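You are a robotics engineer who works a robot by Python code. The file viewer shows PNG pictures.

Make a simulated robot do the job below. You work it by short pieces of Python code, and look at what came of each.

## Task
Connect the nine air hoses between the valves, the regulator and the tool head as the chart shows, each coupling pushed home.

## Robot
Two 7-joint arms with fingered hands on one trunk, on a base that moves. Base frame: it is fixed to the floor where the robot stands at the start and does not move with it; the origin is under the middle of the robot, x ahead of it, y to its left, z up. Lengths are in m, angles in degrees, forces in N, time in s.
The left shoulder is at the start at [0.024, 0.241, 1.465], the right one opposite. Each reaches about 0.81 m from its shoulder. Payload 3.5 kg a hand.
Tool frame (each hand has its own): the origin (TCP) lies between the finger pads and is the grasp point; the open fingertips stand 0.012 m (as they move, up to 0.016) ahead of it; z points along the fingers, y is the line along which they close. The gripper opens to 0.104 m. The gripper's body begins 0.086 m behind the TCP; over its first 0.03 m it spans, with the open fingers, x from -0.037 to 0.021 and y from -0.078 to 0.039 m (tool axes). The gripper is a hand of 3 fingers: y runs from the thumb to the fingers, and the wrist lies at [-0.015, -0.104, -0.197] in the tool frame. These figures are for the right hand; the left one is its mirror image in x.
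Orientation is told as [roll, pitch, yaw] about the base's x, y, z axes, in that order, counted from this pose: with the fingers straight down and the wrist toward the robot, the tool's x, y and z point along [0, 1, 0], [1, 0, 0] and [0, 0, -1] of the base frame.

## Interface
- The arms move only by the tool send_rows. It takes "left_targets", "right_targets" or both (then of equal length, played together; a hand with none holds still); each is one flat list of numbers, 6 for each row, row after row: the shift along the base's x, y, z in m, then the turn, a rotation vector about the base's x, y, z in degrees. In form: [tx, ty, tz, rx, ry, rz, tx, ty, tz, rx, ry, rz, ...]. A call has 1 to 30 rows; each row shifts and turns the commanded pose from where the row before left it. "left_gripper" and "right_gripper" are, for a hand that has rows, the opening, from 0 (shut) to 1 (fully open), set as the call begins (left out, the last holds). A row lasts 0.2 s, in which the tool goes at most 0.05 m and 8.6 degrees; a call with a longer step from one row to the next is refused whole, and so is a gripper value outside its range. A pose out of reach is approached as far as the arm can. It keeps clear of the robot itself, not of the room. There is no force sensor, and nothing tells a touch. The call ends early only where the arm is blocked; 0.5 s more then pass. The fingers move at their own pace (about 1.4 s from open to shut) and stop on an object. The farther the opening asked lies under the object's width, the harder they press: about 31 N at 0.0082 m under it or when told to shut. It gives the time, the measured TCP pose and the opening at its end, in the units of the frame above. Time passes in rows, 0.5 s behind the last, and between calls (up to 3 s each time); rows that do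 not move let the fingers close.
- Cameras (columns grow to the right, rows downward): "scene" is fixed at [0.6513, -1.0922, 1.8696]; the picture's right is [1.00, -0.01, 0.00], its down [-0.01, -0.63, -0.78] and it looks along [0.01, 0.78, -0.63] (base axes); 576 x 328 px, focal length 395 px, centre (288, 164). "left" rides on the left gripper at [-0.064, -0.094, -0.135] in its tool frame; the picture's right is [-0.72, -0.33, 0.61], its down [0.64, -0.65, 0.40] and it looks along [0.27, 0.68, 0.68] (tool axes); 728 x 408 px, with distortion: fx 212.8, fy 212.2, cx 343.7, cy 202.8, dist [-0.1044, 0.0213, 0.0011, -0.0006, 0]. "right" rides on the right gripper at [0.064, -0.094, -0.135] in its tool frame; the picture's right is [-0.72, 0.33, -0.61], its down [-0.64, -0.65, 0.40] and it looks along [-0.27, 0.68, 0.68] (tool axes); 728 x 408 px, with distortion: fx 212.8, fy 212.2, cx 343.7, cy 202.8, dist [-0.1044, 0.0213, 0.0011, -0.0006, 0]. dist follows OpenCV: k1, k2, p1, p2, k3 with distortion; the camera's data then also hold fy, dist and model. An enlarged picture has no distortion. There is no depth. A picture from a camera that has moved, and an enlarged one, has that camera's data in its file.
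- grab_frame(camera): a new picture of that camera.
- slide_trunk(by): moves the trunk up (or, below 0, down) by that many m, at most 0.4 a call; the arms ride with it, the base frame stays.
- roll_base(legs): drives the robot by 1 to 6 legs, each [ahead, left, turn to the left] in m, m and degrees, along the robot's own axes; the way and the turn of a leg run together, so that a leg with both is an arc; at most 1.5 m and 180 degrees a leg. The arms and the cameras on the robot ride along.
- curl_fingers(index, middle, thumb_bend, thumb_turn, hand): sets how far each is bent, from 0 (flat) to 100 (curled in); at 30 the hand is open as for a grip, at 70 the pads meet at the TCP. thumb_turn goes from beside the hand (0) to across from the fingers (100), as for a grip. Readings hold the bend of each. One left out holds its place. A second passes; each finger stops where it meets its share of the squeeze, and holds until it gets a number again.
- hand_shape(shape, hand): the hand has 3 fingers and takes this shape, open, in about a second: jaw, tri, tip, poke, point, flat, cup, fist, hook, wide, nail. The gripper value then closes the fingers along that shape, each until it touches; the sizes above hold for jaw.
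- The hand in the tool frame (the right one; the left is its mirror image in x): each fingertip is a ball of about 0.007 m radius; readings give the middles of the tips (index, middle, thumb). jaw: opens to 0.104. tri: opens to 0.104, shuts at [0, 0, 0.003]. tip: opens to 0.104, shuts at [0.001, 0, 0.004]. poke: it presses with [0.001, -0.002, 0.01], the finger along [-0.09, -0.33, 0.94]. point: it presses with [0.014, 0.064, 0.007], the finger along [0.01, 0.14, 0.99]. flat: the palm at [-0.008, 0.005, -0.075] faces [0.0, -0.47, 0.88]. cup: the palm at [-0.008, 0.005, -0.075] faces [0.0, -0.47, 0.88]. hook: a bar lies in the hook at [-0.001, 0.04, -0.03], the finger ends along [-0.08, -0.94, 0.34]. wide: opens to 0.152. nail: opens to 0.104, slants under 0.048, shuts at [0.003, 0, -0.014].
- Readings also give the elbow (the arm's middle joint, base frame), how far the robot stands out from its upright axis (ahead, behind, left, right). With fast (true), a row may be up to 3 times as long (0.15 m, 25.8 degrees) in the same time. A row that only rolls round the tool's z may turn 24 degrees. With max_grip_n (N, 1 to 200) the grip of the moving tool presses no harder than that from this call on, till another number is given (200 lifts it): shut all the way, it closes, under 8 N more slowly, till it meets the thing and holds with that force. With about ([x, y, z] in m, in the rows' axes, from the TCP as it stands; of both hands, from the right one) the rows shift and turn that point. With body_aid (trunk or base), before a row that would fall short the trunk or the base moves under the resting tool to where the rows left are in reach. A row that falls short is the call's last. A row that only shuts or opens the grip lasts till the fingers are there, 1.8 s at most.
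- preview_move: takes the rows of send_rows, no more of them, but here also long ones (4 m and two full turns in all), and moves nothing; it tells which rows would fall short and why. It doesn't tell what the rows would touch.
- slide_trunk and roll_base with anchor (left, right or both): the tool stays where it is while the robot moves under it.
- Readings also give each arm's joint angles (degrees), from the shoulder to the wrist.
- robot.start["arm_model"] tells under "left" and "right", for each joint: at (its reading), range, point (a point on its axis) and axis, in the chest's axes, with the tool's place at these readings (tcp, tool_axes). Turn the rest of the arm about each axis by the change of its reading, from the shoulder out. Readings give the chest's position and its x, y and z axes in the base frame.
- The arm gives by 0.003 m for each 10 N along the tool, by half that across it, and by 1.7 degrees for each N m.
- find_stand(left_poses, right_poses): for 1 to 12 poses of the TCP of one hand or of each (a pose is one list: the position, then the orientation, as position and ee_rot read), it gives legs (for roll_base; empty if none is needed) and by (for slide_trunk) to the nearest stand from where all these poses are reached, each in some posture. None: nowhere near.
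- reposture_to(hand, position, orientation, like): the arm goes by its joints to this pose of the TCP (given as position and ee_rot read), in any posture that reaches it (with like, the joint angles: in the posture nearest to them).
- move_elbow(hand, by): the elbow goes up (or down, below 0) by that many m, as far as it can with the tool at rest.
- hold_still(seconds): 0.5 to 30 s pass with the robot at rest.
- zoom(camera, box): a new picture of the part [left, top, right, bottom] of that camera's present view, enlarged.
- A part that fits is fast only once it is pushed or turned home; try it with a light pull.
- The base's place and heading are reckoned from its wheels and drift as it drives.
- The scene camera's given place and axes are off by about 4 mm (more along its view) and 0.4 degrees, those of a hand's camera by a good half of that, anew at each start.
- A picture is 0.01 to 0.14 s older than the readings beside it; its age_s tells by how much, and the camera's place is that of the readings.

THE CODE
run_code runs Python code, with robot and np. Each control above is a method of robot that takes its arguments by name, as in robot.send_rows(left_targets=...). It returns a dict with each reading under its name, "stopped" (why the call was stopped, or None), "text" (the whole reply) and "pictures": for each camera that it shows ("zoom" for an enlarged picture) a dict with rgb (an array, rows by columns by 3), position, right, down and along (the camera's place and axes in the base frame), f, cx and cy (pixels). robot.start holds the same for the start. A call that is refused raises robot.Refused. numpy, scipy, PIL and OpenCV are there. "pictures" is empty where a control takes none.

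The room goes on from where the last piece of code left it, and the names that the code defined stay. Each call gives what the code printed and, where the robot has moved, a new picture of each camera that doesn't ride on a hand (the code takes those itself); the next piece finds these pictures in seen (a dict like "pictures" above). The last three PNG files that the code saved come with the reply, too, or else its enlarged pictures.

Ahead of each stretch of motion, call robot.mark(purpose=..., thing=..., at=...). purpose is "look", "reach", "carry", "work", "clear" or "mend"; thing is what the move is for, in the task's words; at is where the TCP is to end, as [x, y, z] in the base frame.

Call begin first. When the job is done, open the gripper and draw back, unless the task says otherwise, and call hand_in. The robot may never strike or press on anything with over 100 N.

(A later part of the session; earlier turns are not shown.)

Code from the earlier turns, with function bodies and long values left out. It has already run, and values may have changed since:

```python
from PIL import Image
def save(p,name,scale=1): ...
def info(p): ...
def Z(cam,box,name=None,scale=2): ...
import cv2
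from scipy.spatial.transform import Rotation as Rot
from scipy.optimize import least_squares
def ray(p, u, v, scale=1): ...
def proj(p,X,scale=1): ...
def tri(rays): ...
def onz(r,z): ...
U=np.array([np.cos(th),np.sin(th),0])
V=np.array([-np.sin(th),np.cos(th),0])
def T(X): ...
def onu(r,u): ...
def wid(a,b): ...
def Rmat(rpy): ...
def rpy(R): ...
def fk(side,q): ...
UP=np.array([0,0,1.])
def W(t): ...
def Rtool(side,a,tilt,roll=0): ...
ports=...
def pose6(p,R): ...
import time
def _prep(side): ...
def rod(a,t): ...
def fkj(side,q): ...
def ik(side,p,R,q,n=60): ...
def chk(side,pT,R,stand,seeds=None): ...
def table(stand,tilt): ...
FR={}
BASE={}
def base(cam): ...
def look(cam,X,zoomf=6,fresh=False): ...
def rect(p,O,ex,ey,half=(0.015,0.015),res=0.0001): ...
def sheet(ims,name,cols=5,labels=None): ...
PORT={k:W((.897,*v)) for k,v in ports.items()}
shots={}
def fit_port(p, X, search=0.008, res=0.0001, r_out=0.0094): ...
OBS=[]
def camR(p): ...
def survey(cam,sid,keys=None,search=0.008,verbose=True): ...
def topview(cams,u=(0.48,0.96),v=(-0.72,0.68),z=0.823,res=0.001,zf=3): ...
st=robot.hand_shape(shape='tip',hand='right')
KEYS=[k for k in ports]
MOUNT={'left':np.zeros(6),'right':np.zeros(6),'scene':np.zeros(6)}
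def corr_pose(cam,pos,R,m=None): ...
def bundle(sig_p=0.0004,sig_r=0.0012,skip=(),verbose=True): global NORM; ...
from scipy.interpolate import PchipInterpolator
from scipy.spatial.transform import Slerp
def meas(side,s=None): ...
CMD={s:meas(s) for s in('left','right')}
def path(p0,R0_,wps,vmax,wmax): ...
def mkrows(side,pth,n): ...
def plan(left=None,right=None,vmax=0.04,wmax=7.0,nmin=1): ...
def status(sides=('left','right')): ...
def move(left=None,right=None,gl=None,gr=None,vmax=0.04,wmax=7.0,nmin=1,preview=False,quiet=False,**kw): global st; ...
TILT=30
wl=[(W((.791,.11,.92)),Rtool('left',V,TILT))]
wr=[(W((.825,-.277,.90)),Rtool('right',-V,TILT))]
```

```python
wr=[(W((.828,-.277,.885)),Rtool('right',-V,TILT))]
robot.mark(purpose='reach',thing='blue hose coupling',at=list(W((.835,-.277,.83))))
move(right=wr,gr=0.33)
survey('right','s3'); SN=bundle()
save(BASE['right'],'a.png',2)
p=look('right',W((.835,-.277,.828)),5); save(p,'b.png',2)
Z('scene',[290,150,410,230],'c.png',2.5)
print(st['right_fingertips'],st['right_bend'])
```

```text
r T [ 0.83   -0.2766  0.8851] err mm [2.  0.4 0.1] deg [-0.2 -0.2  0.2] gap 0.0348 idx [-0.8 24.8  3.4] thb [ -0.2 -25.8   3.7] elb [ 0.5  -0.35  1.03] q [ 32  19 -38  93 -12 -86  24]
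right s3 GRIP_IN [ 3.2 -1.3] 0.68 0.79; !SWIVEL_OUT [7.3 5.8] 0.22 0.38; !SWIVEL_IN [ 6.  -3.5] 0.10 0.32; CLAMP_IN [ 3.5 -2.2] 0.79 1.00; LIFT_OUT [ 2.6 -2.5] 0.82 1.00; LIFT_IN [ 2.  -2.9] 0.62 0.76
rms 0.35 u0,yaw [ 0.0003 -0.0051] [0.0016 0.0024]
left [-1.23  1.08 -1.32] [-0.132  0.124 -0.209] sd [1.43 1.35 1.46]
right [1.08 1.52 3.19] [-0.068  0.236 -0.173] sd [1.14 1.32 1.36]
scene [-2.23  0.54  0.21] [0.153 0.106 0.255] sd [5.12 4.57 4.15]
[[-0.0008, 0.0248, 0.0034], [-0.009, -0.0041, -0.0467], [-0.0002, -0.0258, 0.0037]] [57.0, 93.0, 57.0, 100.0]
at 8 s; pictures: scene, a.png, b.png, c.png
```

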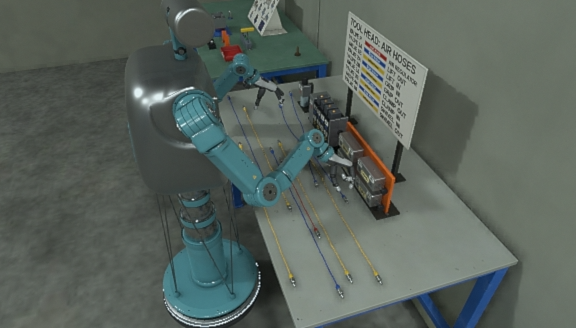

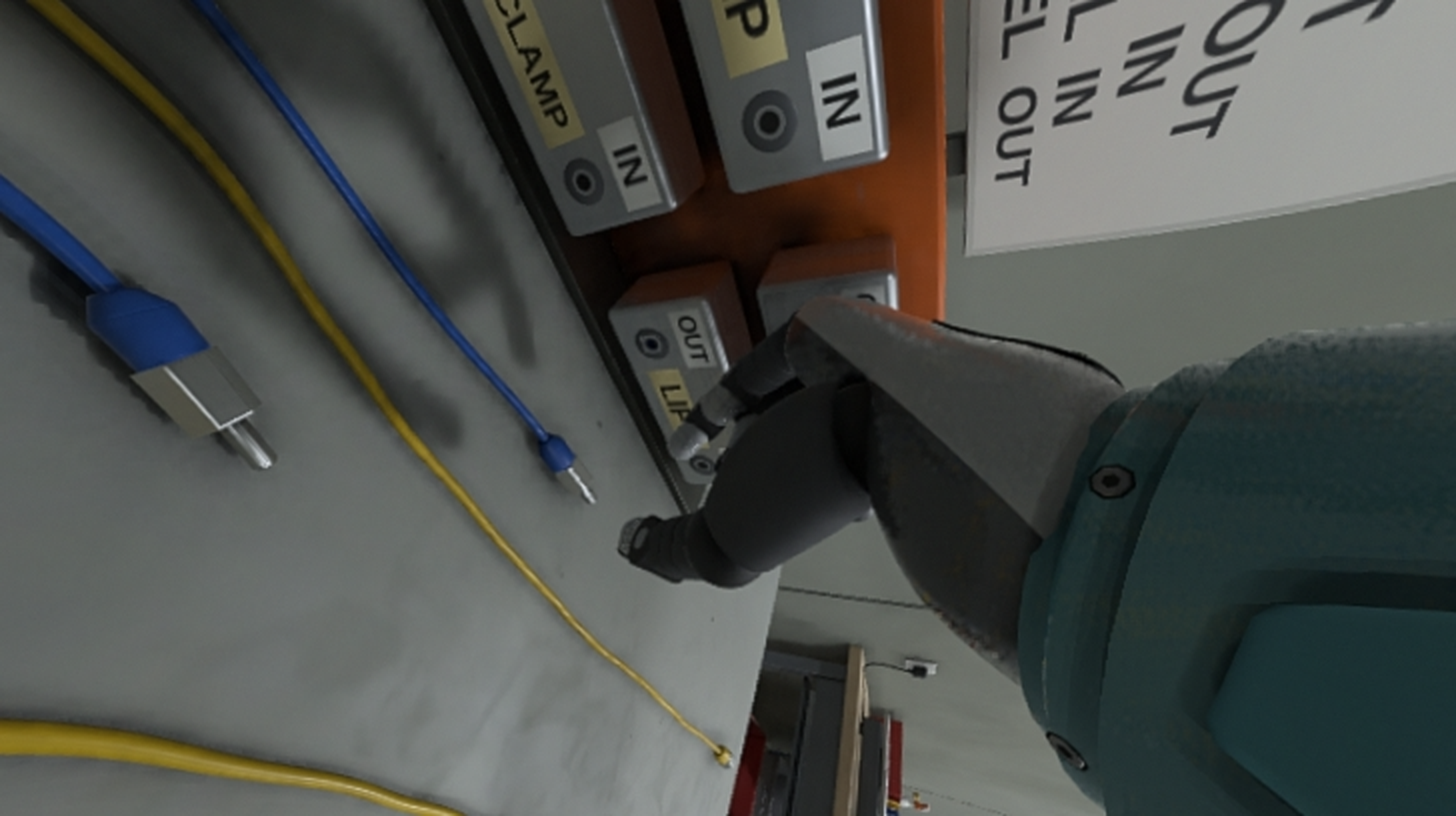

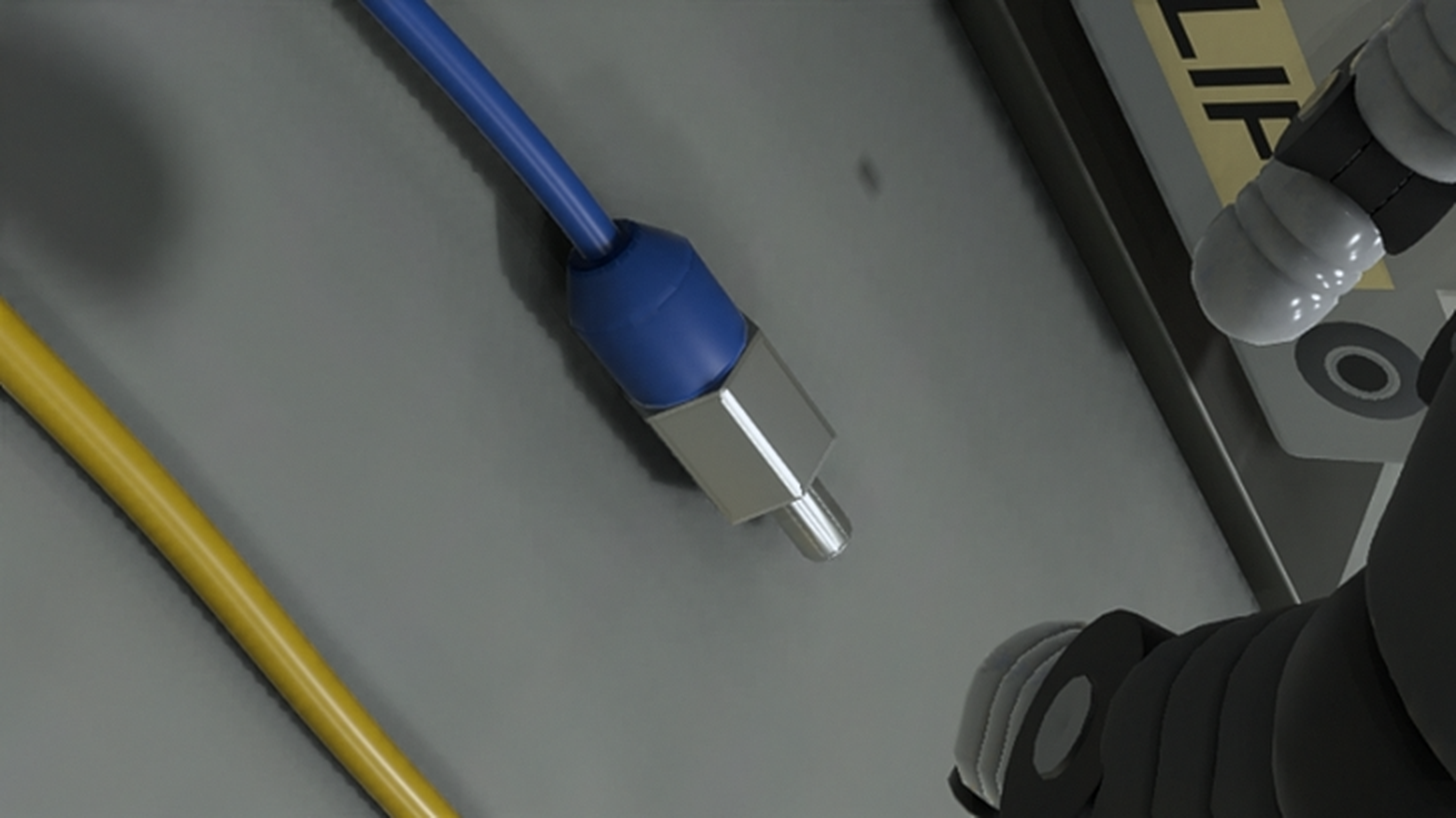

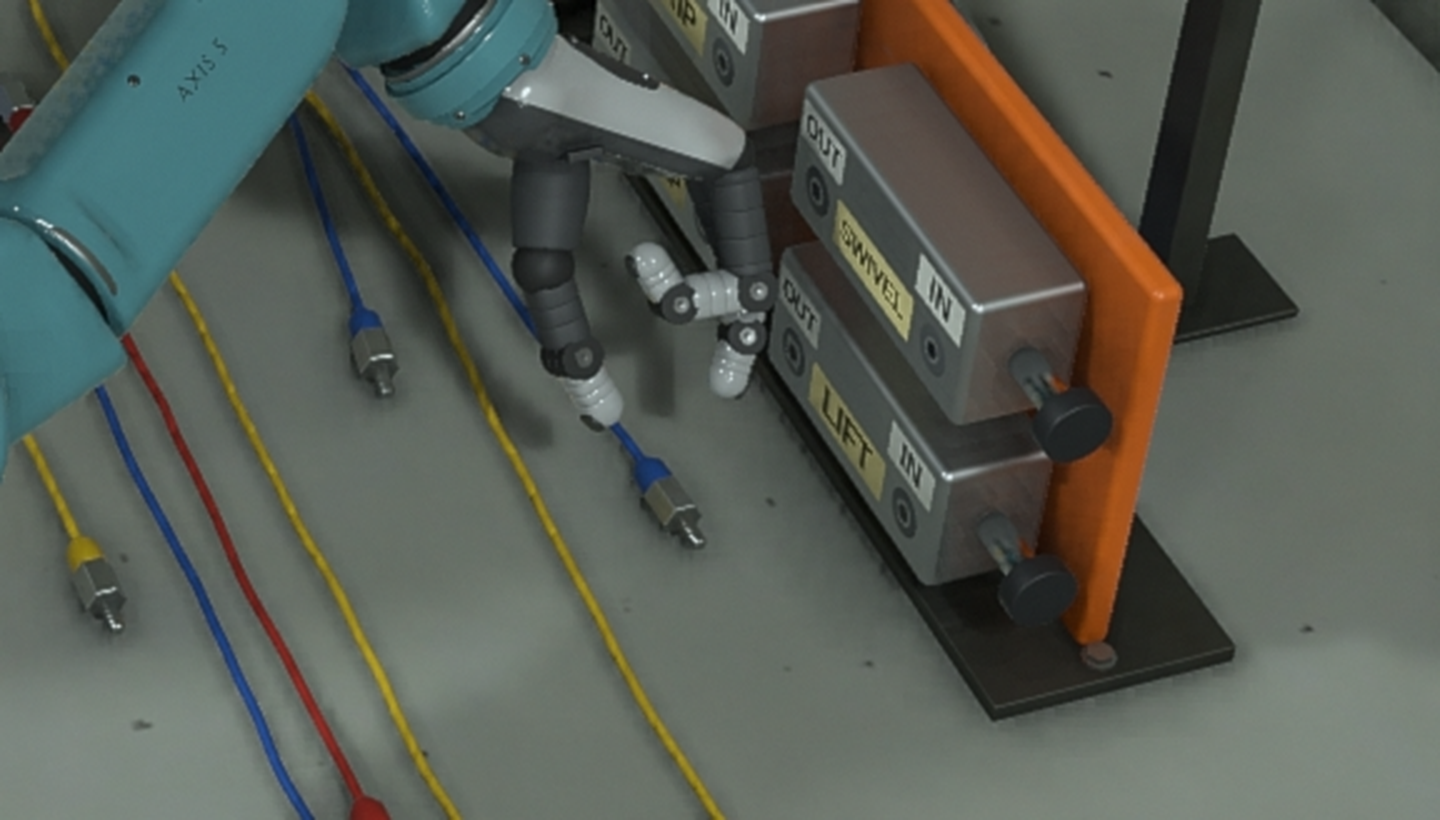

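```python
def corr(p,cam,extra=None):
    m=MOUNT[cam]+(0 if extra is None else extra)
    c,R=corr_pose(cam,np.array(p['position'],float),camR(p),m); q=dict(p); q.update(position=c,right=R[:,0],down=R[:,1],along=R[:,2],cam=cam); return q
DIM=dict(tl=.0145,tr=.00265,hl=.0168,hr=.008,br=.0066,bl=.0285,el=.0335,er=.0042)
def sdf_in(Q,D):
    s=Q[...,0]; r=np.hypot(Q[...,1],Q[...,2]); eps=.0003
    ang=np.arctan2(Q[...,2],Q[...,1]); rh=r*np.cos((ang%(np.pi/3))-np.pi/6)
    rb=np.interp(s,[-D['el'],-D['bl']],[D['er'],D['br']])
    return ((s>0-eps)&(s<D['tl']-eps)&(r<D['tr']-eps))|((s<-eps)&(s>-D['hl']+eps)&(rh<D['hr']*.866-eps))|((s<-D['hl']+eps)&(s>-D['el']+eps)&(r<rb-eps))
def model_pts(cl,D,vis=True):
    # cl: camera in plug frame (x along the plug, 0 at hex front). returns points, tangents, part
    P=[];Tn=[];part=[]; rho=np.hypot(cl[1],cl[2]); a0=np.arctan2(cl[2],cl[1])
    def rev(s0,r0,s1,r1,n,pt):
        k=(r1-r0)/(s1-s0); c=np.clip((r0+k*(cl[0]-s0))/rho,-1,1); da=np.arccos(c)
        for sg in(1,-1):
            e=np.array([0,np.cos(a0+sg*da),np.sin(a0+sg*da)])
            for t in np.linspace(.1,.9,n):
                P.append(np.array([s0+t*(s1-s0),0,0])+e*(r0+t*(r1-r0)));Tn.append(np.array([1,0,0])+k*e);part.append(pt)
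    def circ(s,r,n,pt):
        for a in np.linspace(0,2*np.pi,n,endpoint=False):
            P.append(np.array([s,r*np.cos(a),r*np.sin(a)]));Tn.append(np.array([0,-np.sin(a),np.cos(a)]));part.append(pt)
    rev(0,D['tr'],D['tl']-.001,D['tr'],9,'tip'); rev(-D['bl'],D['br'],-D['hl'],D['br'],9,'boot'); rev(-D['el'],D['er'],-D['bl'],D['br'],5,'taper')
    circ(-D['el'],D['er'],16,'end'); circ(D['tl']-.0003,D['tr']-.0006,12,'tipend'); circ(-D['bl'],D['br'],24,'shoulder')
    for i in range(6):
        e=np.array([0,np.cos(i*np.pi/3),np.sin(i*np.pi/3)])*D['hr']; e2=np.array([0,np.cos((i+1)*np.pi/3),np.sin((i+1)*np.pi/3)])*D['hr']
        for t in np.linspace(.1,.9,7): P.append(e+np.array([-t*D['hl'],0,0]));Tn.append(np.array([1.,0,0]));part.append('hex')
        for s in(0,-D['hl']):
            for t in(.2,.4,.6,.8): P.append(e+t*(e2-e)+np.array([s,0,0]));Tn.append(e2-e);part.append('hexend')
    P=np.array(P);Tn=np.array(Tn);Tn/=np.linalg.norm(Tn,axis=1)[:,None];part=np.array(part)
    if not vis: return P,Tn,part
    d=cl-P;d/=np.linalg.norm(d,axis=1)[:,None]; ts=np.linspace(.0005,.04,60)
    v=~sdf_in(P[:,None,:]+d[:,None,:]*ts[None,:,None],D).any(1)
    back=~sdf_in(P[:,None,:]-d[:,None,:]*ts[None,:,None],D).any(1)
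    v&=~(np.isin(part,['shoulder','tipend'])&~back)
    return P,Tn,part,v
def hand_caps(side,s=None):
    s=s or st; p,R=meas(side,s); ft=np.array(s[side+'_fingertips']); m=1 if side=='right' else -1
    i,mi,t=ft; L=[]
    tj=t+np.array([0,-.013,-.021]); tk=np.array([0,min(-.046,t[1]-.01),-.052]); tb=np.array([0,-.05,-.10])
    ij=i+np.array([.002*m,.009,-.016]); ip=np.array([.006*m,i[1]*.6+.022,-.035]); ib=np.array([.012*m,.025,-.08])
    L=[(t,tj,.0085),(tj,tk,.0115),(tk,tb,.018),(i,ij,.008),(ij,ip,.0095),(ip,ib,.011),(mi,np.array([-.012*m,.012,-.03]),.008),(np.array([-.012*m,.012,-.03]),np.array([-.014*m,.036,-.036]),.009),(np.array([-.014*m,.036,-.036]),np.array([-.016*m,.025,-.08]),.011),(np.array([-.01*m,.015,-.095]),np.array([-.012*m,-.06,-.135]),.026)]
    return [(p+R@a,p+R@b,r) for a,b,r in L]
def occluded(Xs,c,caps):
    o=np.zeros(len(Xs),bool)
    for a,b,r in caps:
        for t in np.linspace(0,1,8):
            q=a+t*(b-a); d=Xs-c; Ld=np.linalg.norm(d,axis=1); d=d/Ld[:,None]; k=d@(q-c)
            o|=(np.linalg.norm(np.cross(d,q-c),axis=1)<r)&(k<Ld)&(k>0)
    return o
def apply(c,R,x): return c+x[:3], Rot.from_rotvec(x[3:6]).as_matrix()@R
def fit_plug(views,c,R,prior=None,caps=(),searches=(.002,.0012,.0007,.0004),dims=(),parts=None,sig=.00015):
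    # R columns: axis, towards a hex corner, third. prior(c,R)->residuals
    D=dict(DIM)
    for sr in searches:
        M=[]
        for p in views:
            cl=R.T@(p['position']-c); P,Tn,part,v=model_pts(cl,D); X=c+P@R.T
            v&=~occluded(X,p['position'],caps)
            if parts is not None: v&=np.isin(part,parts)
            uv=proj(p,X); t=proj(p,X+Tn@R.T*1e-4)-uv; t/=np.linalg.norm(t,axis=1)[:,None]+1e-12; n=np.stack([-t[:,1],t[:,0]],1)
            ppm=np.linalg.norm(proj(p,c+p['right']*1e-3)-proj(p,c))*1e3; k=max(sr*ppm,1.5); H,Wd=p['rgb'].shape[:2]
            v&=(uv[:,0]>k+2)&(uv[:,0]<Wd-k-3)&(uv[:,1]>k+2)&(uv[:,1]<H-k-3)
            if v.sum()<3: M.append(None); continue
            if '_f' not in p: p['_f']=cv2.GaussianBlur(np.sqrt(p['rgb'].astype(np.float32)),(0,0),0.8)
            o=np.linspace(-k-1,k+1,81); prof=0
            for dt in(-2,-1,0,1,2):
                q=uv[v][:,None,:]+n[v][:,None,:]*o[None,:,None]+t[v][:,None,:]*dt*max(1,ppm*.0002)/1.5
                prof=prof+cv2.remap(p['_f'],q[...,0].astype(np.float32),q[...,1].astype(np.float32),cv2.INTER_CUBIC)/5
            g=np.gradient(prof,o,axis=1); gc=g-g.mean(2,keepdims=True); g=np.sqrt((g**2).sum(2)+6*(gc**2).sum(2))
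            gs=np.sqrt(g)*np.exp(-.5*(o/(k*1.0))**2); gs[:,1:-1]*=(g[:,1:-1]>=g[:,2:])&(g[:,1:-1]>=g[:,:-2]); gs[:,[0,-1]]=0
            j=gs.argmax(1); gm=g[np.arange(len(j)),j]*(gs.max(1)>0)
            M.append((np.where(v)[0],uv[v]+n[v]*o[j][:,None],n[v],np.clip(gm/.5,0,1),ppm))
        def res(x,full=False):
            c2,R2=apply(c,R,x); D2=dict(D)
            for i,kk in enumerate(dims): D2[kk]=D[kk]+x[6+i]
            out=[]
            for p,m in zip(views,M):
                if m is None: continue
                P,_,_=model_pts(R2.T@(p['position']-c2),D2,False); uv=proj(p,c2+P[m[0]]@R2.T)
                e=((uv-m[1])*m[2]).sum(1)/np.hypot(m[4]*max(sig,sr/5),.35); out.append(np.sign(e)*np.sqrt(np.log1p(e*e))*m[3])
            if full: return out
            out.append(x[:3]/.02);out.append(x[3:6]/.5);out.append(x[6:]/.001)
            if prior: out.append(np.atleast_1d(prior(c2,R2)))
            return np.concatenate(out)
        s=least_squares(res,np.zeros(6+len(dims)),x_scale=[1e-3]*3+[.03]*3+[1e-3]*len(dims),diff_step=None,max_nfev=25)
        rr=res(s.x,True); c,R=apply(c,R,s.x)
        for i,kk in enumerate(dims): D[kk]+=s.x[6+i]
    C=np.linalg.inv(s.jac.T@s.jac)
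    return dict(c=c,R=R,D=D,sd=np.sqrt(np.diag(C)),C=C,n=[(len(r),int(((np.abs(r)<.8)&(np.abs(r)>0)).sum())) for r in rr],M=M)
def overlay(p,c,R,caps=(),half=.032,size=480,D=None,extra=()):
    D=D or DIM; mid=c-R[:,0]*.009
    # virtual view straight at the plug, world up = picture up
    al=mid-p['position']; dist=np.linalg.norm(al); al=al/dist; rt=np.cross(al,UP); rt/=np.linalg.norm(rt); dn=np.cross(al,rt)
    rs=2*half/(size-1); im=rect(p,mid,rt,dn,(half,half),rs)[:size,:size]
    im=(255*(im/255.)**.75).astype(np.uint8).copy()
    def pv(X):
        d=np.atleast_2d(X)-p['position']; z=d@al; return np.stack([(d@rt/z*dist+half)/rs,(d@dn/z*dist+half)/rs],1)
    P,Tn,part,v=model_pts(R.T@(p['position']-c),D); X=c+P@R.T; oc=occluded(X,p['position'],caps)
    for q,vv,o_ in zip(pv(X),v,oc):
        if vv: cv2.circle(im,(int(round(q[0]*8)),int(round(q[1]*8))),8,(255,0,255) if o_ else (0,255,0),-1,cv2.LINE_AA,3)
    for Xe in extra:
        for q in pv(Xe): cv2.circle(im,(int(round(q[0]*8)),int(round(q[1]*8))),8,(255,80,0),-1,cv2.LINE_AA,3)
    return im
def Rplug(a,roll=0):
    a=np.array(a,float);a/=np.linalg.norm(a); l=np.cross(UP,a); l/=np.linalg.norm(l); R=np.stack([a,l,np.cross(a,l)],1); return R@Rot.from_rotvec([roll,0,0]).as_matrix()
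def hd(a): return np.degrees(np.arctan2(a@V,a@U))
def adir(deg): return U*np.cos(np.radians(deg))+V*np.sin(np.radians(deg))
def desc(f): 
    R=f['R']; return 'c %s head %.1f pitch %.1f roll %.1f n %s sd %s'%(T(f['c']),hd(R[:,0]),np.degrees(np.arcsin(R[2,0])),np.degrees(np.arctan2(R[2,1],R[2,2])),f['n'],(f['sd'][:3]*1000).round(2))
ZAX=.827
def tableprior(sz=.003): return lambda c,R: np.array([(c[2]-ZAX)/sz,R[2,0]/.02,R[2,1]/.03])
pB3=corr(p,'right'); pB4=corr(look('right',W((.763,-.16,.828)),2.5),'right')
def click(p,uv_front,uv_end,scale,z=None):
    z=z or ZAX; A=onz(ray(p,*uv_front,scale),z);B=onz(ray(p,*uv_end,scale),z); a=(A-B)/np.linalg.norm(A-B); return B+a*DIM['el'],Rplug(a)
c,R=click(pB3,(826,540),(598,243),2); print(T(c),hd(R[:,0]))
f=fit_plug([pB3],c,R,tableprior(.0005),dims=('tl','tr','hl','hr','br','bl','el','er')); print(desc(f),f['D'])
bb=corr(BASE['right'],'right'); c,R=click(bb,(265,462),(105,302),2)
f2=fit_plug([pB4],c,R,tableprior(.0005),dims=('tl','tr','hl','hr','br','bl','el','er')); print(desc(f2),f2['D'])
sheet([overlay(pB3,f['c'],f['R'],size=700,D=f['D']),overlay(pB4,f2['c'],f2['R'],size=700,D=f2['D'])],'a.png')
```

```text
[ 0.8345 -0.2892  0.827 ] -87.66219863829386
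c [ 0.8348 -0.289   0.827 ] head -87.4 pitch 0.3 roll 1.9 n [(127, 119)] sd [0.48 0.36 0.49] {'tl': np.float64(0.014879548935083663), 'tr': np.float64(0.0009312878973847409), 'hl': np.float64(0.017015527422818335), 'hr': np.float64(0.007767884952753522), 'br': np.float64(0.006488043819698752), 'bl': np.float64(0.027459946197577675), 'el': np.float64(0.03283097729912524), 'er': np.float64(0.0034505023456603873)}
c [ 0.7586 -0.1783  0.827 ] head -98.7 pitch -0.1 roll -4.8 n [(105, 96)] sd [0.11 0.09 0.49] {'tl': np.float64(0.015128548946821134), 'tr': np.float64(0.001988197089245982), 'hl': np.float64(0.017842005446195568), 'hr': np.float64(0.007034340575542344), 'br': np.float64(0.007266056821032205), 'bl': np.float64(0.02747099970006458), 'el': np.float64(0.03283630957641333), 'er': np.float64(0.004012427877485939)}
at 8 s; pictures: a.png
```

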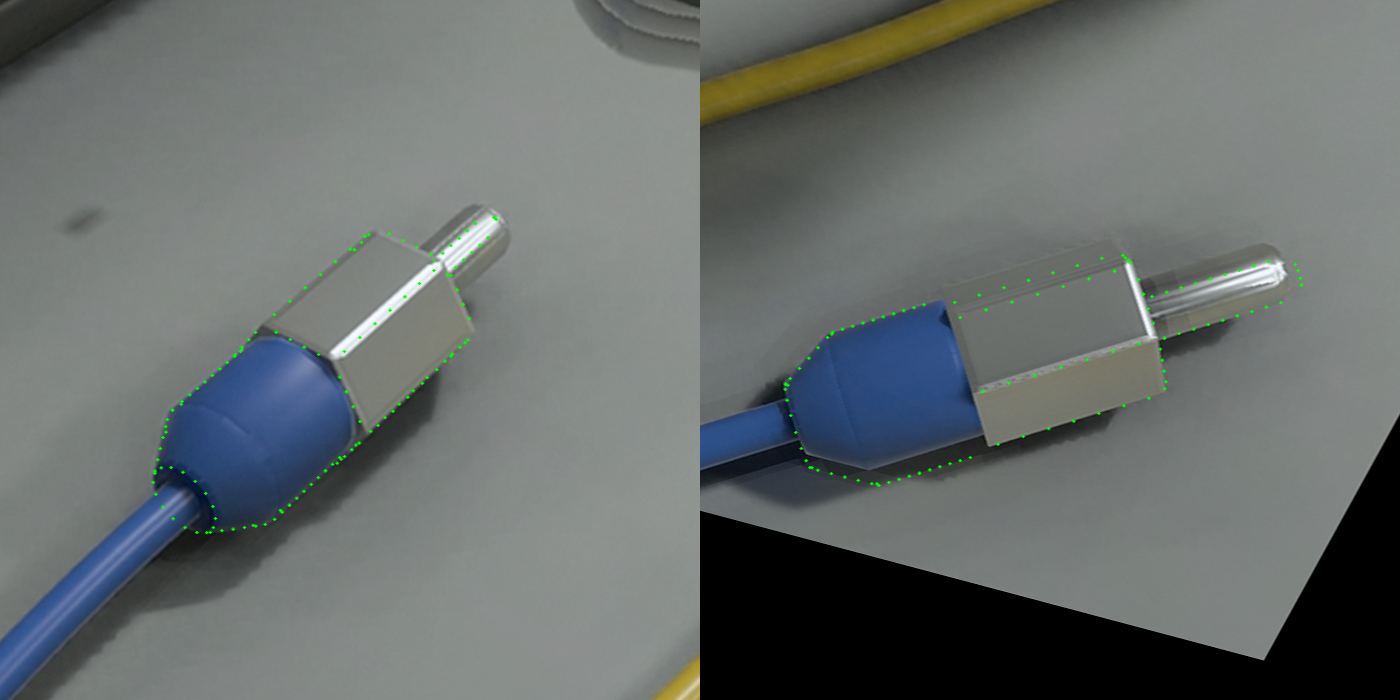

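```python
DIM=dict(tl=.014,tr=.0029,hl=.017,hr=.0079,br=.0064,bl=.0275,el=.033,er=.0036)
def colmap(rgb,col):
    I=rgb.astype(np.float32); r,g,b=I[...,0],I[...,1],I[...,2]
    m={'b':b-(r+g)/2,'y':(r+g)/2-b,'r':r-(g+b)/2}[col]
    return m/(r+g+b+60)*4
def fit_plug(views,c,R,col,prior=None,caps=(),searches=(.002,.0012,.0007,.0004),dims=(),parts=None,sig=.00015):
    D=dict(DIM)
    for sr in searches:
        M=[]
        for p in views:
            cl=R.T@(p['position']-c); P,Tn,part,v=model_pts(cl,D); X=c+P@R.T
            v&=~occluded(X,p['position'],caps)
            if parts is not None: v&=np.isin(part,parts)
            d=cl-P;d/=np.linalg.norm(d,axis=1)[:,None]
            sil=~sdf_in(P[:,None,:]-d[:,None,:]*np.linspace(.0005,.04,60)[None,:,None],D).any(1)
            isb=np.isin(part,['boot','taper','shoulder'])|((part=='end')&sil)
            v&=~((part=='end')&~sil)
            uv=proj(p,X); t=proj(p,X+Tn@R.T*1e-4)-uv; t/=np.linalg.norm(t,axis=1)[:,None]+1e-12; n=np.stack([-t[:,1],t[:,0]],1)
            n*=np.sign(((uv-proj(p,c-R[:,0]*.024))*n).sum(1))[:,None]
            ppm=np.linalg.norm(proj(p,c+p['right']*1e-3)-proj(p,c))*1e3; k=max(sr*ppm,1.5); H,Wd=p['rgb'].shape[:2]
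            v&=(uv[:,0]>k+2)&(uv[:,0]<Wd-k-3)&(uv[:,1]>k+2)&(uv[:,1]<H-k-3)
            if sr>.0008: v&=~np.isin(part,['tipend'])
            if v.sum()<3: M.append(None); continue
            if '_f'+col not in p: p['_f'+col]=cv2.GaussianBlur(np.dstack([np.sqrt(np.minimum(p['rgb'].astype(np.float32).mean(2),140)),colmap(p['rgb'],col)]),(0,0),0.8)
            o=np.linspace(-k-1,k+1,81); prof=0
            for dt in(-2,-1,0,1,2):
                q=uv[v][:,None,:]+n[v][:,None,:]*o[None,:,None]+t[v][:,None,:]*dt*max(1,ppm*.0002)/1.5
                prof=prof+cv2.remap(p['_f'+col],q[...,0].astype(np.float32),q[...,1].astype(np.float32),cv2.INTER_CUBIC)/5
            from scipy.ndimage import gaussian_filter1d
            G=gaussian_filter1d(prof,max(.5/(o[1]-o[0]),.6),axis=1,order=1,mode='nearest')/(o[1]-o[0])
            ib=isb[v][:,None]; g=np.where(ib,np.maximum(-G[...,1],0)/.06,np.sqrt((G[...,0]/.3)**2+(G[...,1]/.06)**2))
            gs=np.where(ib,g,np.sqrt(np.minimum(g,2)))*np.exp(-.5*(o/(k*np.where(ib,1.5,.6)))**2); gs[:,1:-1]*=(g[:,1:-1]>=g[:,2:])&(g[:,1:-1]>=g[:,:-2]); gs[:,[0,-1]]=0
            j=gs.argmax(1); gm=g[np.arange(len(j)),j]*(gs.max(1)>0)
            w=np.clip((gm-.2)/.8,0,1)*np.where(isb[v],1.0,.35 if sr>.0008 else .7)
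            M.append((np.where(v)[0],uv[v]+n[v]*o[j][:,None],n[v],w,ppm))
        def res(x,full=False):
            c2,R2=apply(c,R,x); D2=dict(D)
            for i,kk in enumerate(dims): D2[kk]=D[kk]+x[6+i]
            out=[]
            for p,m in zip(views,M):
                if m is None: continue
                P,_,_=model_pts(R2.T@(p['position']-c2),D2,False); uv=proj(p,c2+P[m[0]]@R2.T)
                e=((uv-m[1])*m[2]).sum(1)/np.hypot(m[4]*max(sig,sr/5),.35); out.append(np.sign(e)*np.sqrt(np.log1p(e*e))*m[3])
            if full: return [(o_,m[3]) for o_,m in zip(out,[m for m in M if m is not None])]
            out.append(x[:3]/.02);out.append(x[3:6]/.5);out.append(x[6:]/.0003)
            if prior: out.append(np.atleast_1d(prior(c2,R2)))
            return np.concatenate(out)
        s=least_squares(res,np.zeros(6+len(dims)),x_scale=[1e-3]*3+[.03]*3+[1e-3]*len(dims),max_nfev=20)
        rr=res(s.x,True); c,R=apply(c,R,s.x)
        for i,kk in enumerate(dims): D[kk]+=s.x[6+i]
    C=np.linalg.inv(s.jac.T@s.jac)
    return dict(c=c,R=R,D=D,sd=np.sqrt(np.diag(C)),C=C,n=[(len(r),int(((np.abs(r)<.8*w)&(w>.2)).sum())) for r,w in rr],M=M)
dd=('tl','hl','hr','br','bl','el','er')
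c,R=click(pB3,(826,540),(598,243),2)
t0=time.time();f=fit_plug([pB3],c,R,'b',tableprior(.0005),dims=dd); print(desc(f),{k:round(v*1000,2) for k,v in f['D'].items()},time.time()-t0)
f2=fit_plug([pB4],f2['c']+U*.0005,Rplug(adir(-98.5)),'b',tableprior(.0005),dims=dd); print(desc(f2),{k:round(v*1000,2) for k,v in f2['D'].items()})
sheet([overlay(pB3,f['c'],f['R'],size=700,D=f['D']),overlay(pB4,f2['c'],f2['R'],size=700,D=f2['D'])],'a.png')
# the same plug in the older views
old=[corr(FR['l1'],'left'),corr(shots['left','LIFT_OUT'],'left'),corr(shots['right','LIFT_OUT'],'right')]
sheet([overlay(o,f['c'],f['R']) for o in old],'b.png')
```

```text
c [ 0.8347 -0.2889  0.827 ] head -87.3 pitch -0.4 roll 1.4 n [(118, 98)] sd [0.46 0.36 0.47] {'tl': np.float64(14.01), 'tr': 2.9, 'hl': np.float64(17.17), 'hr': np.float64(7.72), 'br': np.float64(6.34), 'bl': np.float64(27.34), 'el': np.float64(32.84), 'er': np.float64(3.37)} 0.8182539939880371
c [ 0.7595 -0.1783  0.8269] head -98.5 pitch 0.2 roll 0.1 n [(121, 95)] sd [0.1  0.09 0.44] {'tl': np.float64(13.9), 'tr': 2.9, 'hl': np.float64(16.9), 'hr': np.float64(7.68), 'br': np.float64(6.49), 'bl': np.float64(27.66), 'el': np.float64(32.61), 'er': np.float64(3.2)}
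at 8 s; pictures: a.png, b.png
```

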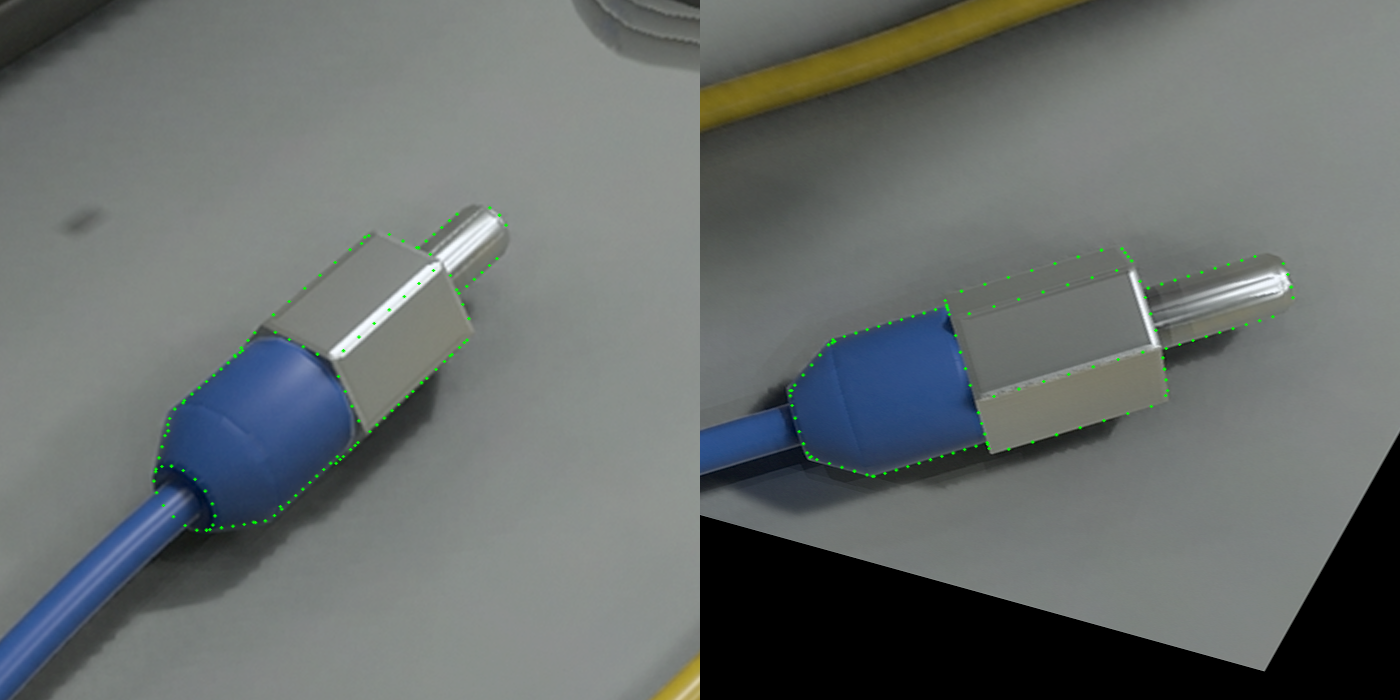

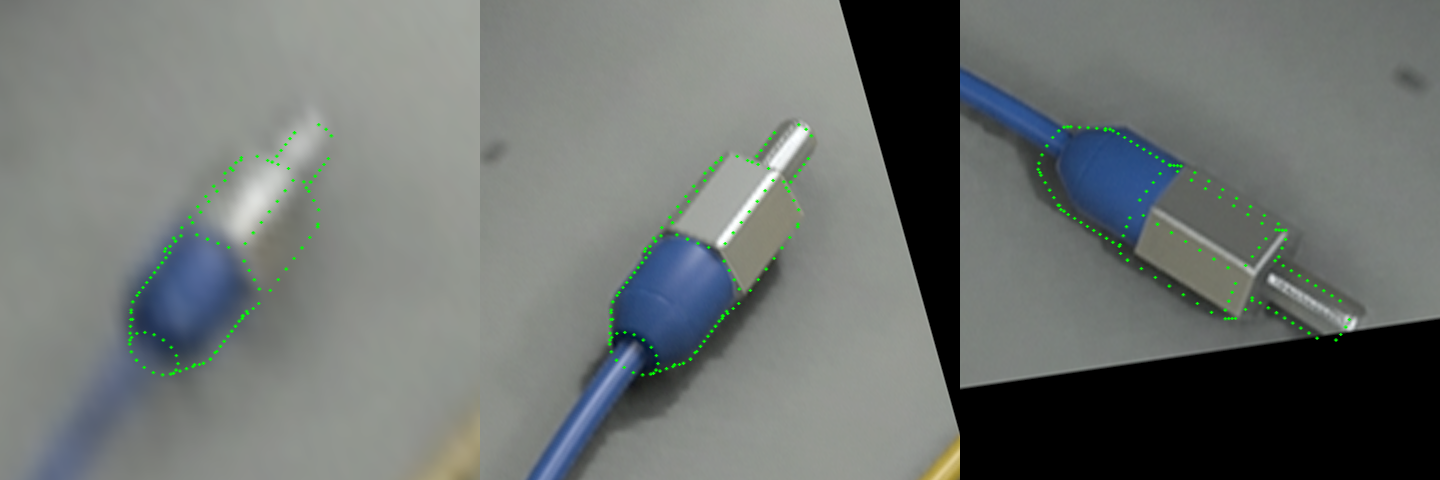

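```python
DIM.update(hr=.0078,el=.0328,er=.0035)
for z0 in(.824,.8255,.827):
    c=f['c']; d=c-pB3['position']; c=c+d*(z0-c[2])/d[2]
    g=fit_plug([pB3,old[1],old[2]],c,f['R'],'b',lambda c,R:np.array([R[2,0]/.02,R[2,1]/.03])); print(desc(g))
sheet([overlay(o,g['c'],g['R']) for o in [pB3]+old[1:]],'b.png')
# check the mount with the fingertips
pp,RR=meas('right'); ft=np.array(st['right_fingertips'])
im=pB3['rgb'].copy(); im=cv2.resize(im,None,fx=2,fy=2,interpolation=cv2.INTER_CUBIC)
for t in(ft[0],ft[2]):
    X=pp+RR@t; q=proj(pB3,X,2); r=np.linalg.norm(proj(pB3,X+pB3['right']*.007,2)-q); cv2.circle(im,tuple(int(x) for x in q),int(r),(0,255,0),1)
Image.fromarray(im).save('a.png')
```

```text
c [ 0.8357 -0.2905  0.8254] head -87.9 pitch 0.3 roll 0.9 n [(118, 89), (118, 40), (119, 15)] sd [0.06 0.05 0.09]
c [ 0.8357 -0.2905  0.8254] head -88.0 pitch 0.4 roll 0.8 n [(118, 91), (118, 40), (119, 14)] sd [0.06 0.06 0.09]
c [ 0.8357 -0.2905  0.8254] head -87.9 pitch 0.3 roll 0.8 n [(118, 89), (118, 39), (119, 15)] sd [0.06 0.05 0.09]
at 8 s; pictures: b.png, a.png
```

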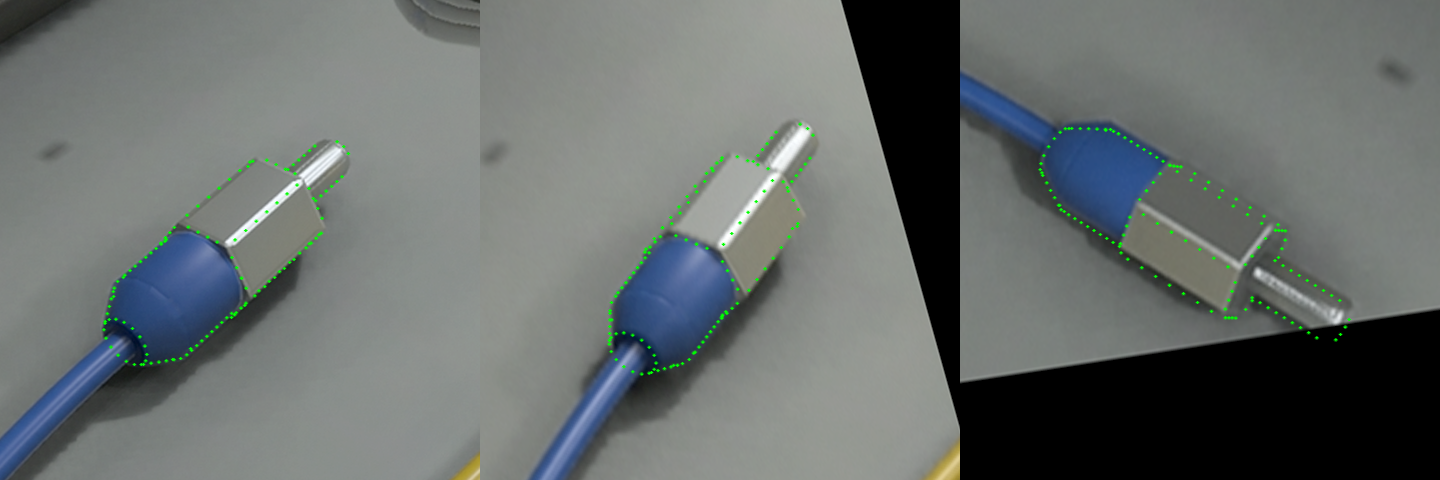

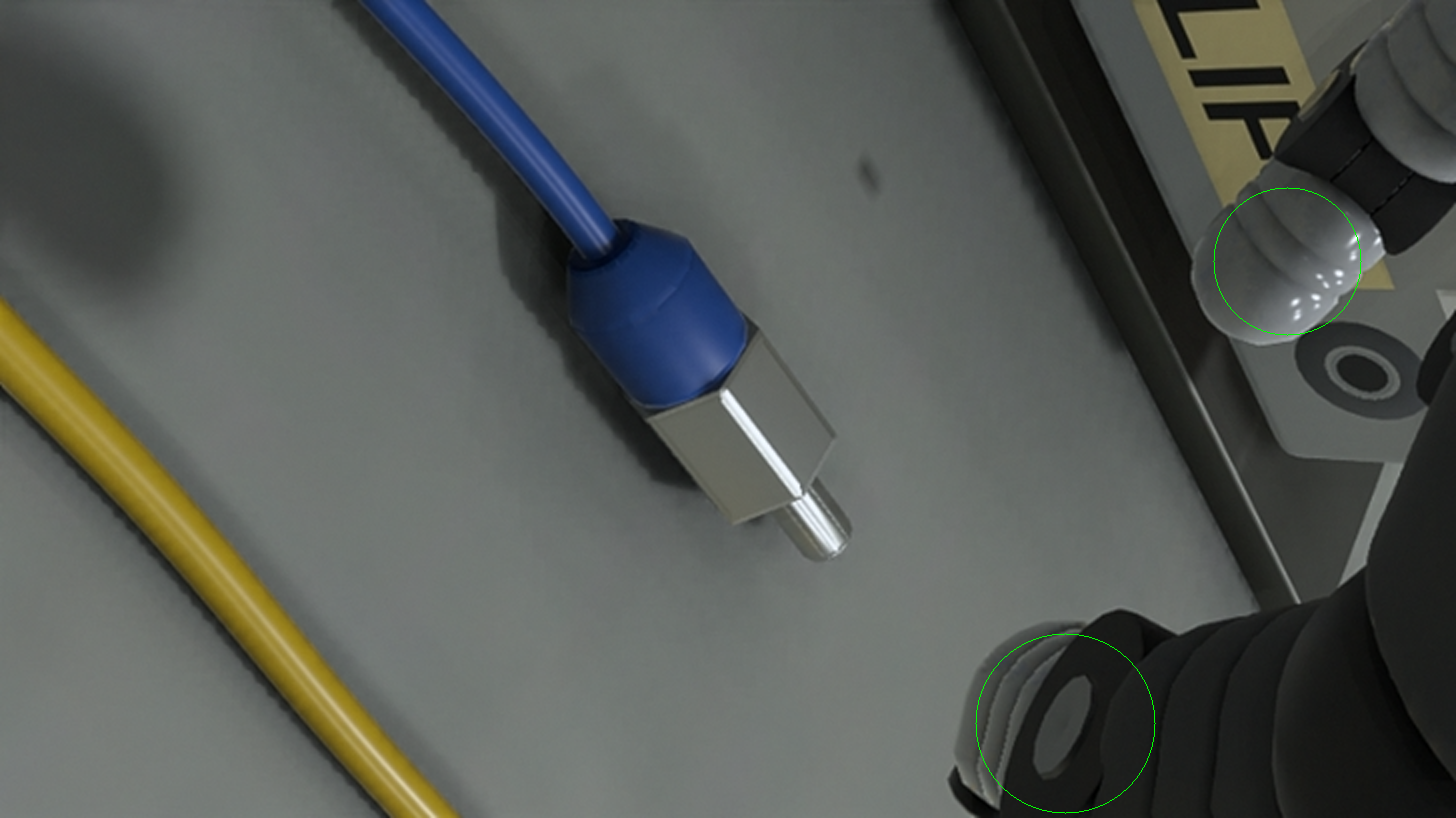

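```python
ZAX=.8254
def sync(*sides):
    for s in sides: CMD[s]=meas(s)
GS=.0105; PADMID={'right':np.array([-.0004,-.0005,.0037]),'left':np.array([.0004,-.0005,.0037])}
def grasp_pose(side,c,a,tilt=None,dz=0.,gs=None):
    a=np.array([a[0],a[1],0]);a/=np.linalg.norm(a); R=Rtool(side,a,tilt or TILT); g=c-a*(gs or GS); g=np.array([g[0],g[1],ZAX+dz])
    return g-R@PADMID[side],R
PL={'B3R':g}
sync('right')
pg,Rg=grasp_pose('right',g['c'],g['R'][:,0],dz=.0003)
robot.mark(purpose='reach',thing='blue hose coupling',at=list(pg))
move(right=[(pg+UP*.02,Rg),(pg,Rg)],gr=0.27,vmax=.016)
p1=corr(look('right',g['c']-g['R'][:,0]*.012,6),'right'); save(p1,'a.png',1.5)
p=look('scene',g['c'],6); save(p,'b.png',2)
```

```text
r T [ 0.8338 -0.2792  0.8317] err mm [-1.9 -1.4  3. ] deg [ 0.1   0.   -0.07] gap 0.0294 idx [-0.5 20.2  3. ] thb [ -1.3 -22.    2.7] elb [ 0.49 -0.35  1.02] q [ 30  18 -40  84 -14 -76  27]
at 10 s; pictures: scene, a.png, b.png
```

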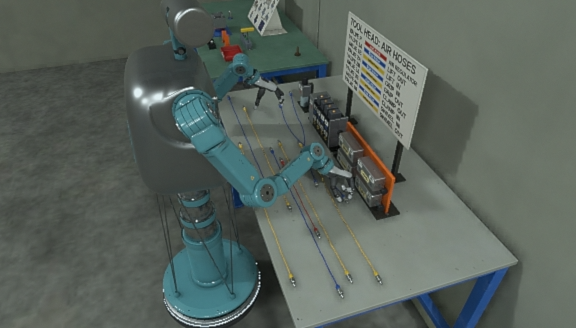

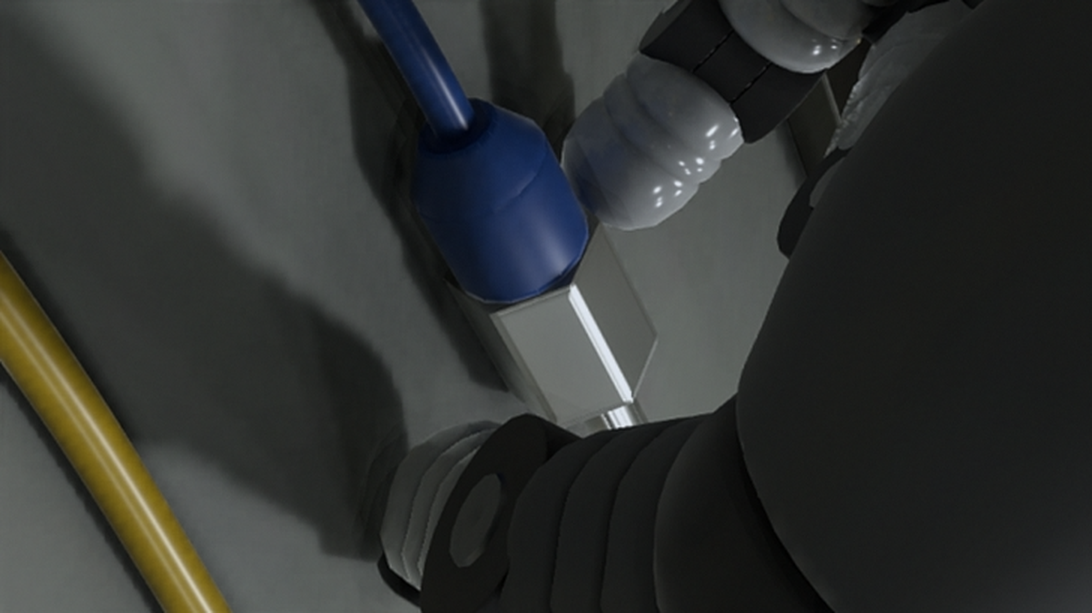

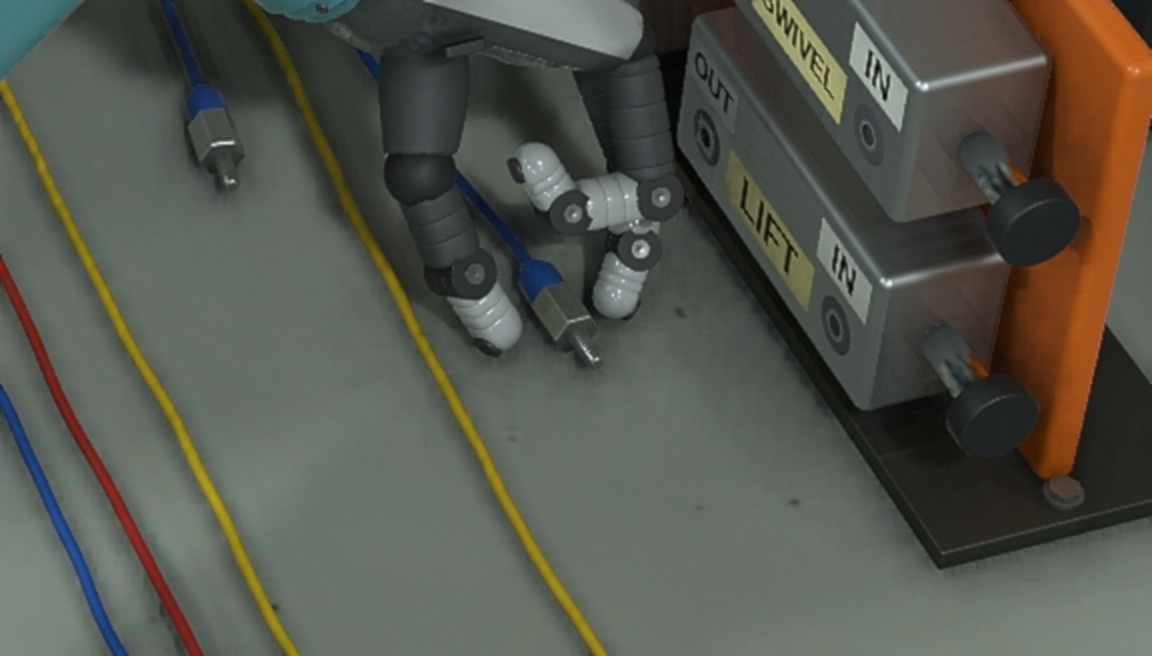

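```python
survey('right','s4'); SN=bundle()
p1=corr(look('right',g['c']-g['R'][:,0]*.012,6),'right')
caps=hand_caps('right')
h=fit_plug([p1],g['c'],g['R'],'b',lambda c,R:np.array([R[2,0]/.02,R[2,1]/.03]),caps=caps); print(desc(h))
pp,RR=meas('right'); ft=np.array(st['right_fingertips']); print([ (h['R'].T@(pp+RR@t-h['c'])*1000).round(1) for t in ft])
sheet([overlay(p1,h['c'],h['R'],caps,size=700)],'a.png')
```

```text
right s4 GRIP_IN [2.9 0.9] 0.58 0.97; SWIVEL_OUT [2.9 0.5] 0.45 0.61; !SWIVEL_IN [5.7 5.5] 0.11 0.28; CLAMP_IN [3.1 0.5] 0.77 1.00; LIFT_OUT [ 2.6 -0.1] 0.46 0.74; !LIFT_IN [-7.4  6.9] 0.05 0.33
rms 0.43 u0,yaw [ 0.0003 -0.0052] [0.0016 0.0023]
left [-1.4   1.03 -0.64] [-0.129  0.162 -0.2  ] sd [1.41 1.31 1.4 ]
right [0.2  1.47 2.82] [-0.049  0.314 -0.127] sd [1.05 1.29 1.31]
scene [-3.55 -0.43  0.24] [0.121 0.148 0.247] sd [5.11 4.56 4.07]
c [ 0.8358 -0.2894  0.8263] head -86.9 pitch -0.5 roll -0.5 n [(109, 77)] sd [0.37 0.29 0.25]
[array([-8. , 18.8,  3.1]), array([-26.3,  -5.6,  50.1]), array([ -8.3, -23.4,   3.4])]
at 10 s; pictures: a.png
```

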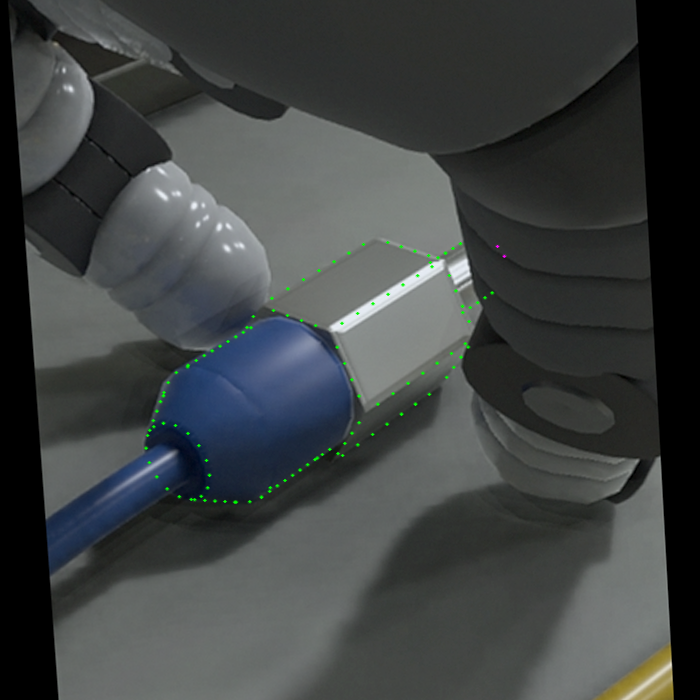

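```python
pc,Rc=CMD['right']
move(right=[(pc+W((.0018,.0015,.0015)),Rc)],gr=0.0,nmin=4)
print(st['right_fingertips'],st['right_bend'],st['chest position'])
def own_fit(side,c,R,col,zf=6,**kw):
    p=corr(look(side,c-R[:,0]*.012,zf),side); caps=hand_caps(side)
    h=fit_plug([p],c,R,col,caps=caps,**kw); h['p']=p; h['caps']=caps
    pp,RR=meas(side); ft=np.array(st[side+'_fingertips']); print(desc(h),'tips in plug',[ (Rplug(h['R'][:,0]).T@(pp+RR@t-h['c'])*1000).round(1) for t in ft[[0,2]]])
    return h
h2=own_fit('right',h['c'],h['R'],'b')
sheet([overlay(h2['p'],h2['c'],h2['R'],h2['caps'],size=700)],'a.png')
p=look('scene',g['c'],6); save(p,'b.png',2)
```

```text
r T [ 0.8363 -0.2776  0.8361] err mm [-1.3 -1.3  5.9] deg [ 0.02 -0.6   0.03] gap 0.0072 idx [0.6 6.2 2.8] thb [-3.8 -7.8  0.7] elb [ 0.49 -0.34  1.02] q [ 30  18 -40  83 -14 -76  27]
[[0.0006, 0.0062, 0.0028], [-0.0089, -0.0043, -0.05], [-0.0038, -0.0078, 0.0007]] [70.0, 95.0, 67.0, 100.0] [0.317, 0.066, 1.2751]
c [ 0.8387 -0.2909  0.8239] head -86.1 pitch 2.0 roll 3.2 n [(80, 15)] sd [2.3  1.23 2.57] tips in plug [array([-12. ,   4.7,   9.9]), array([-9.5, -9.4, 13.7])]
at 11 s; pictures: scene, a.png, b.png
```

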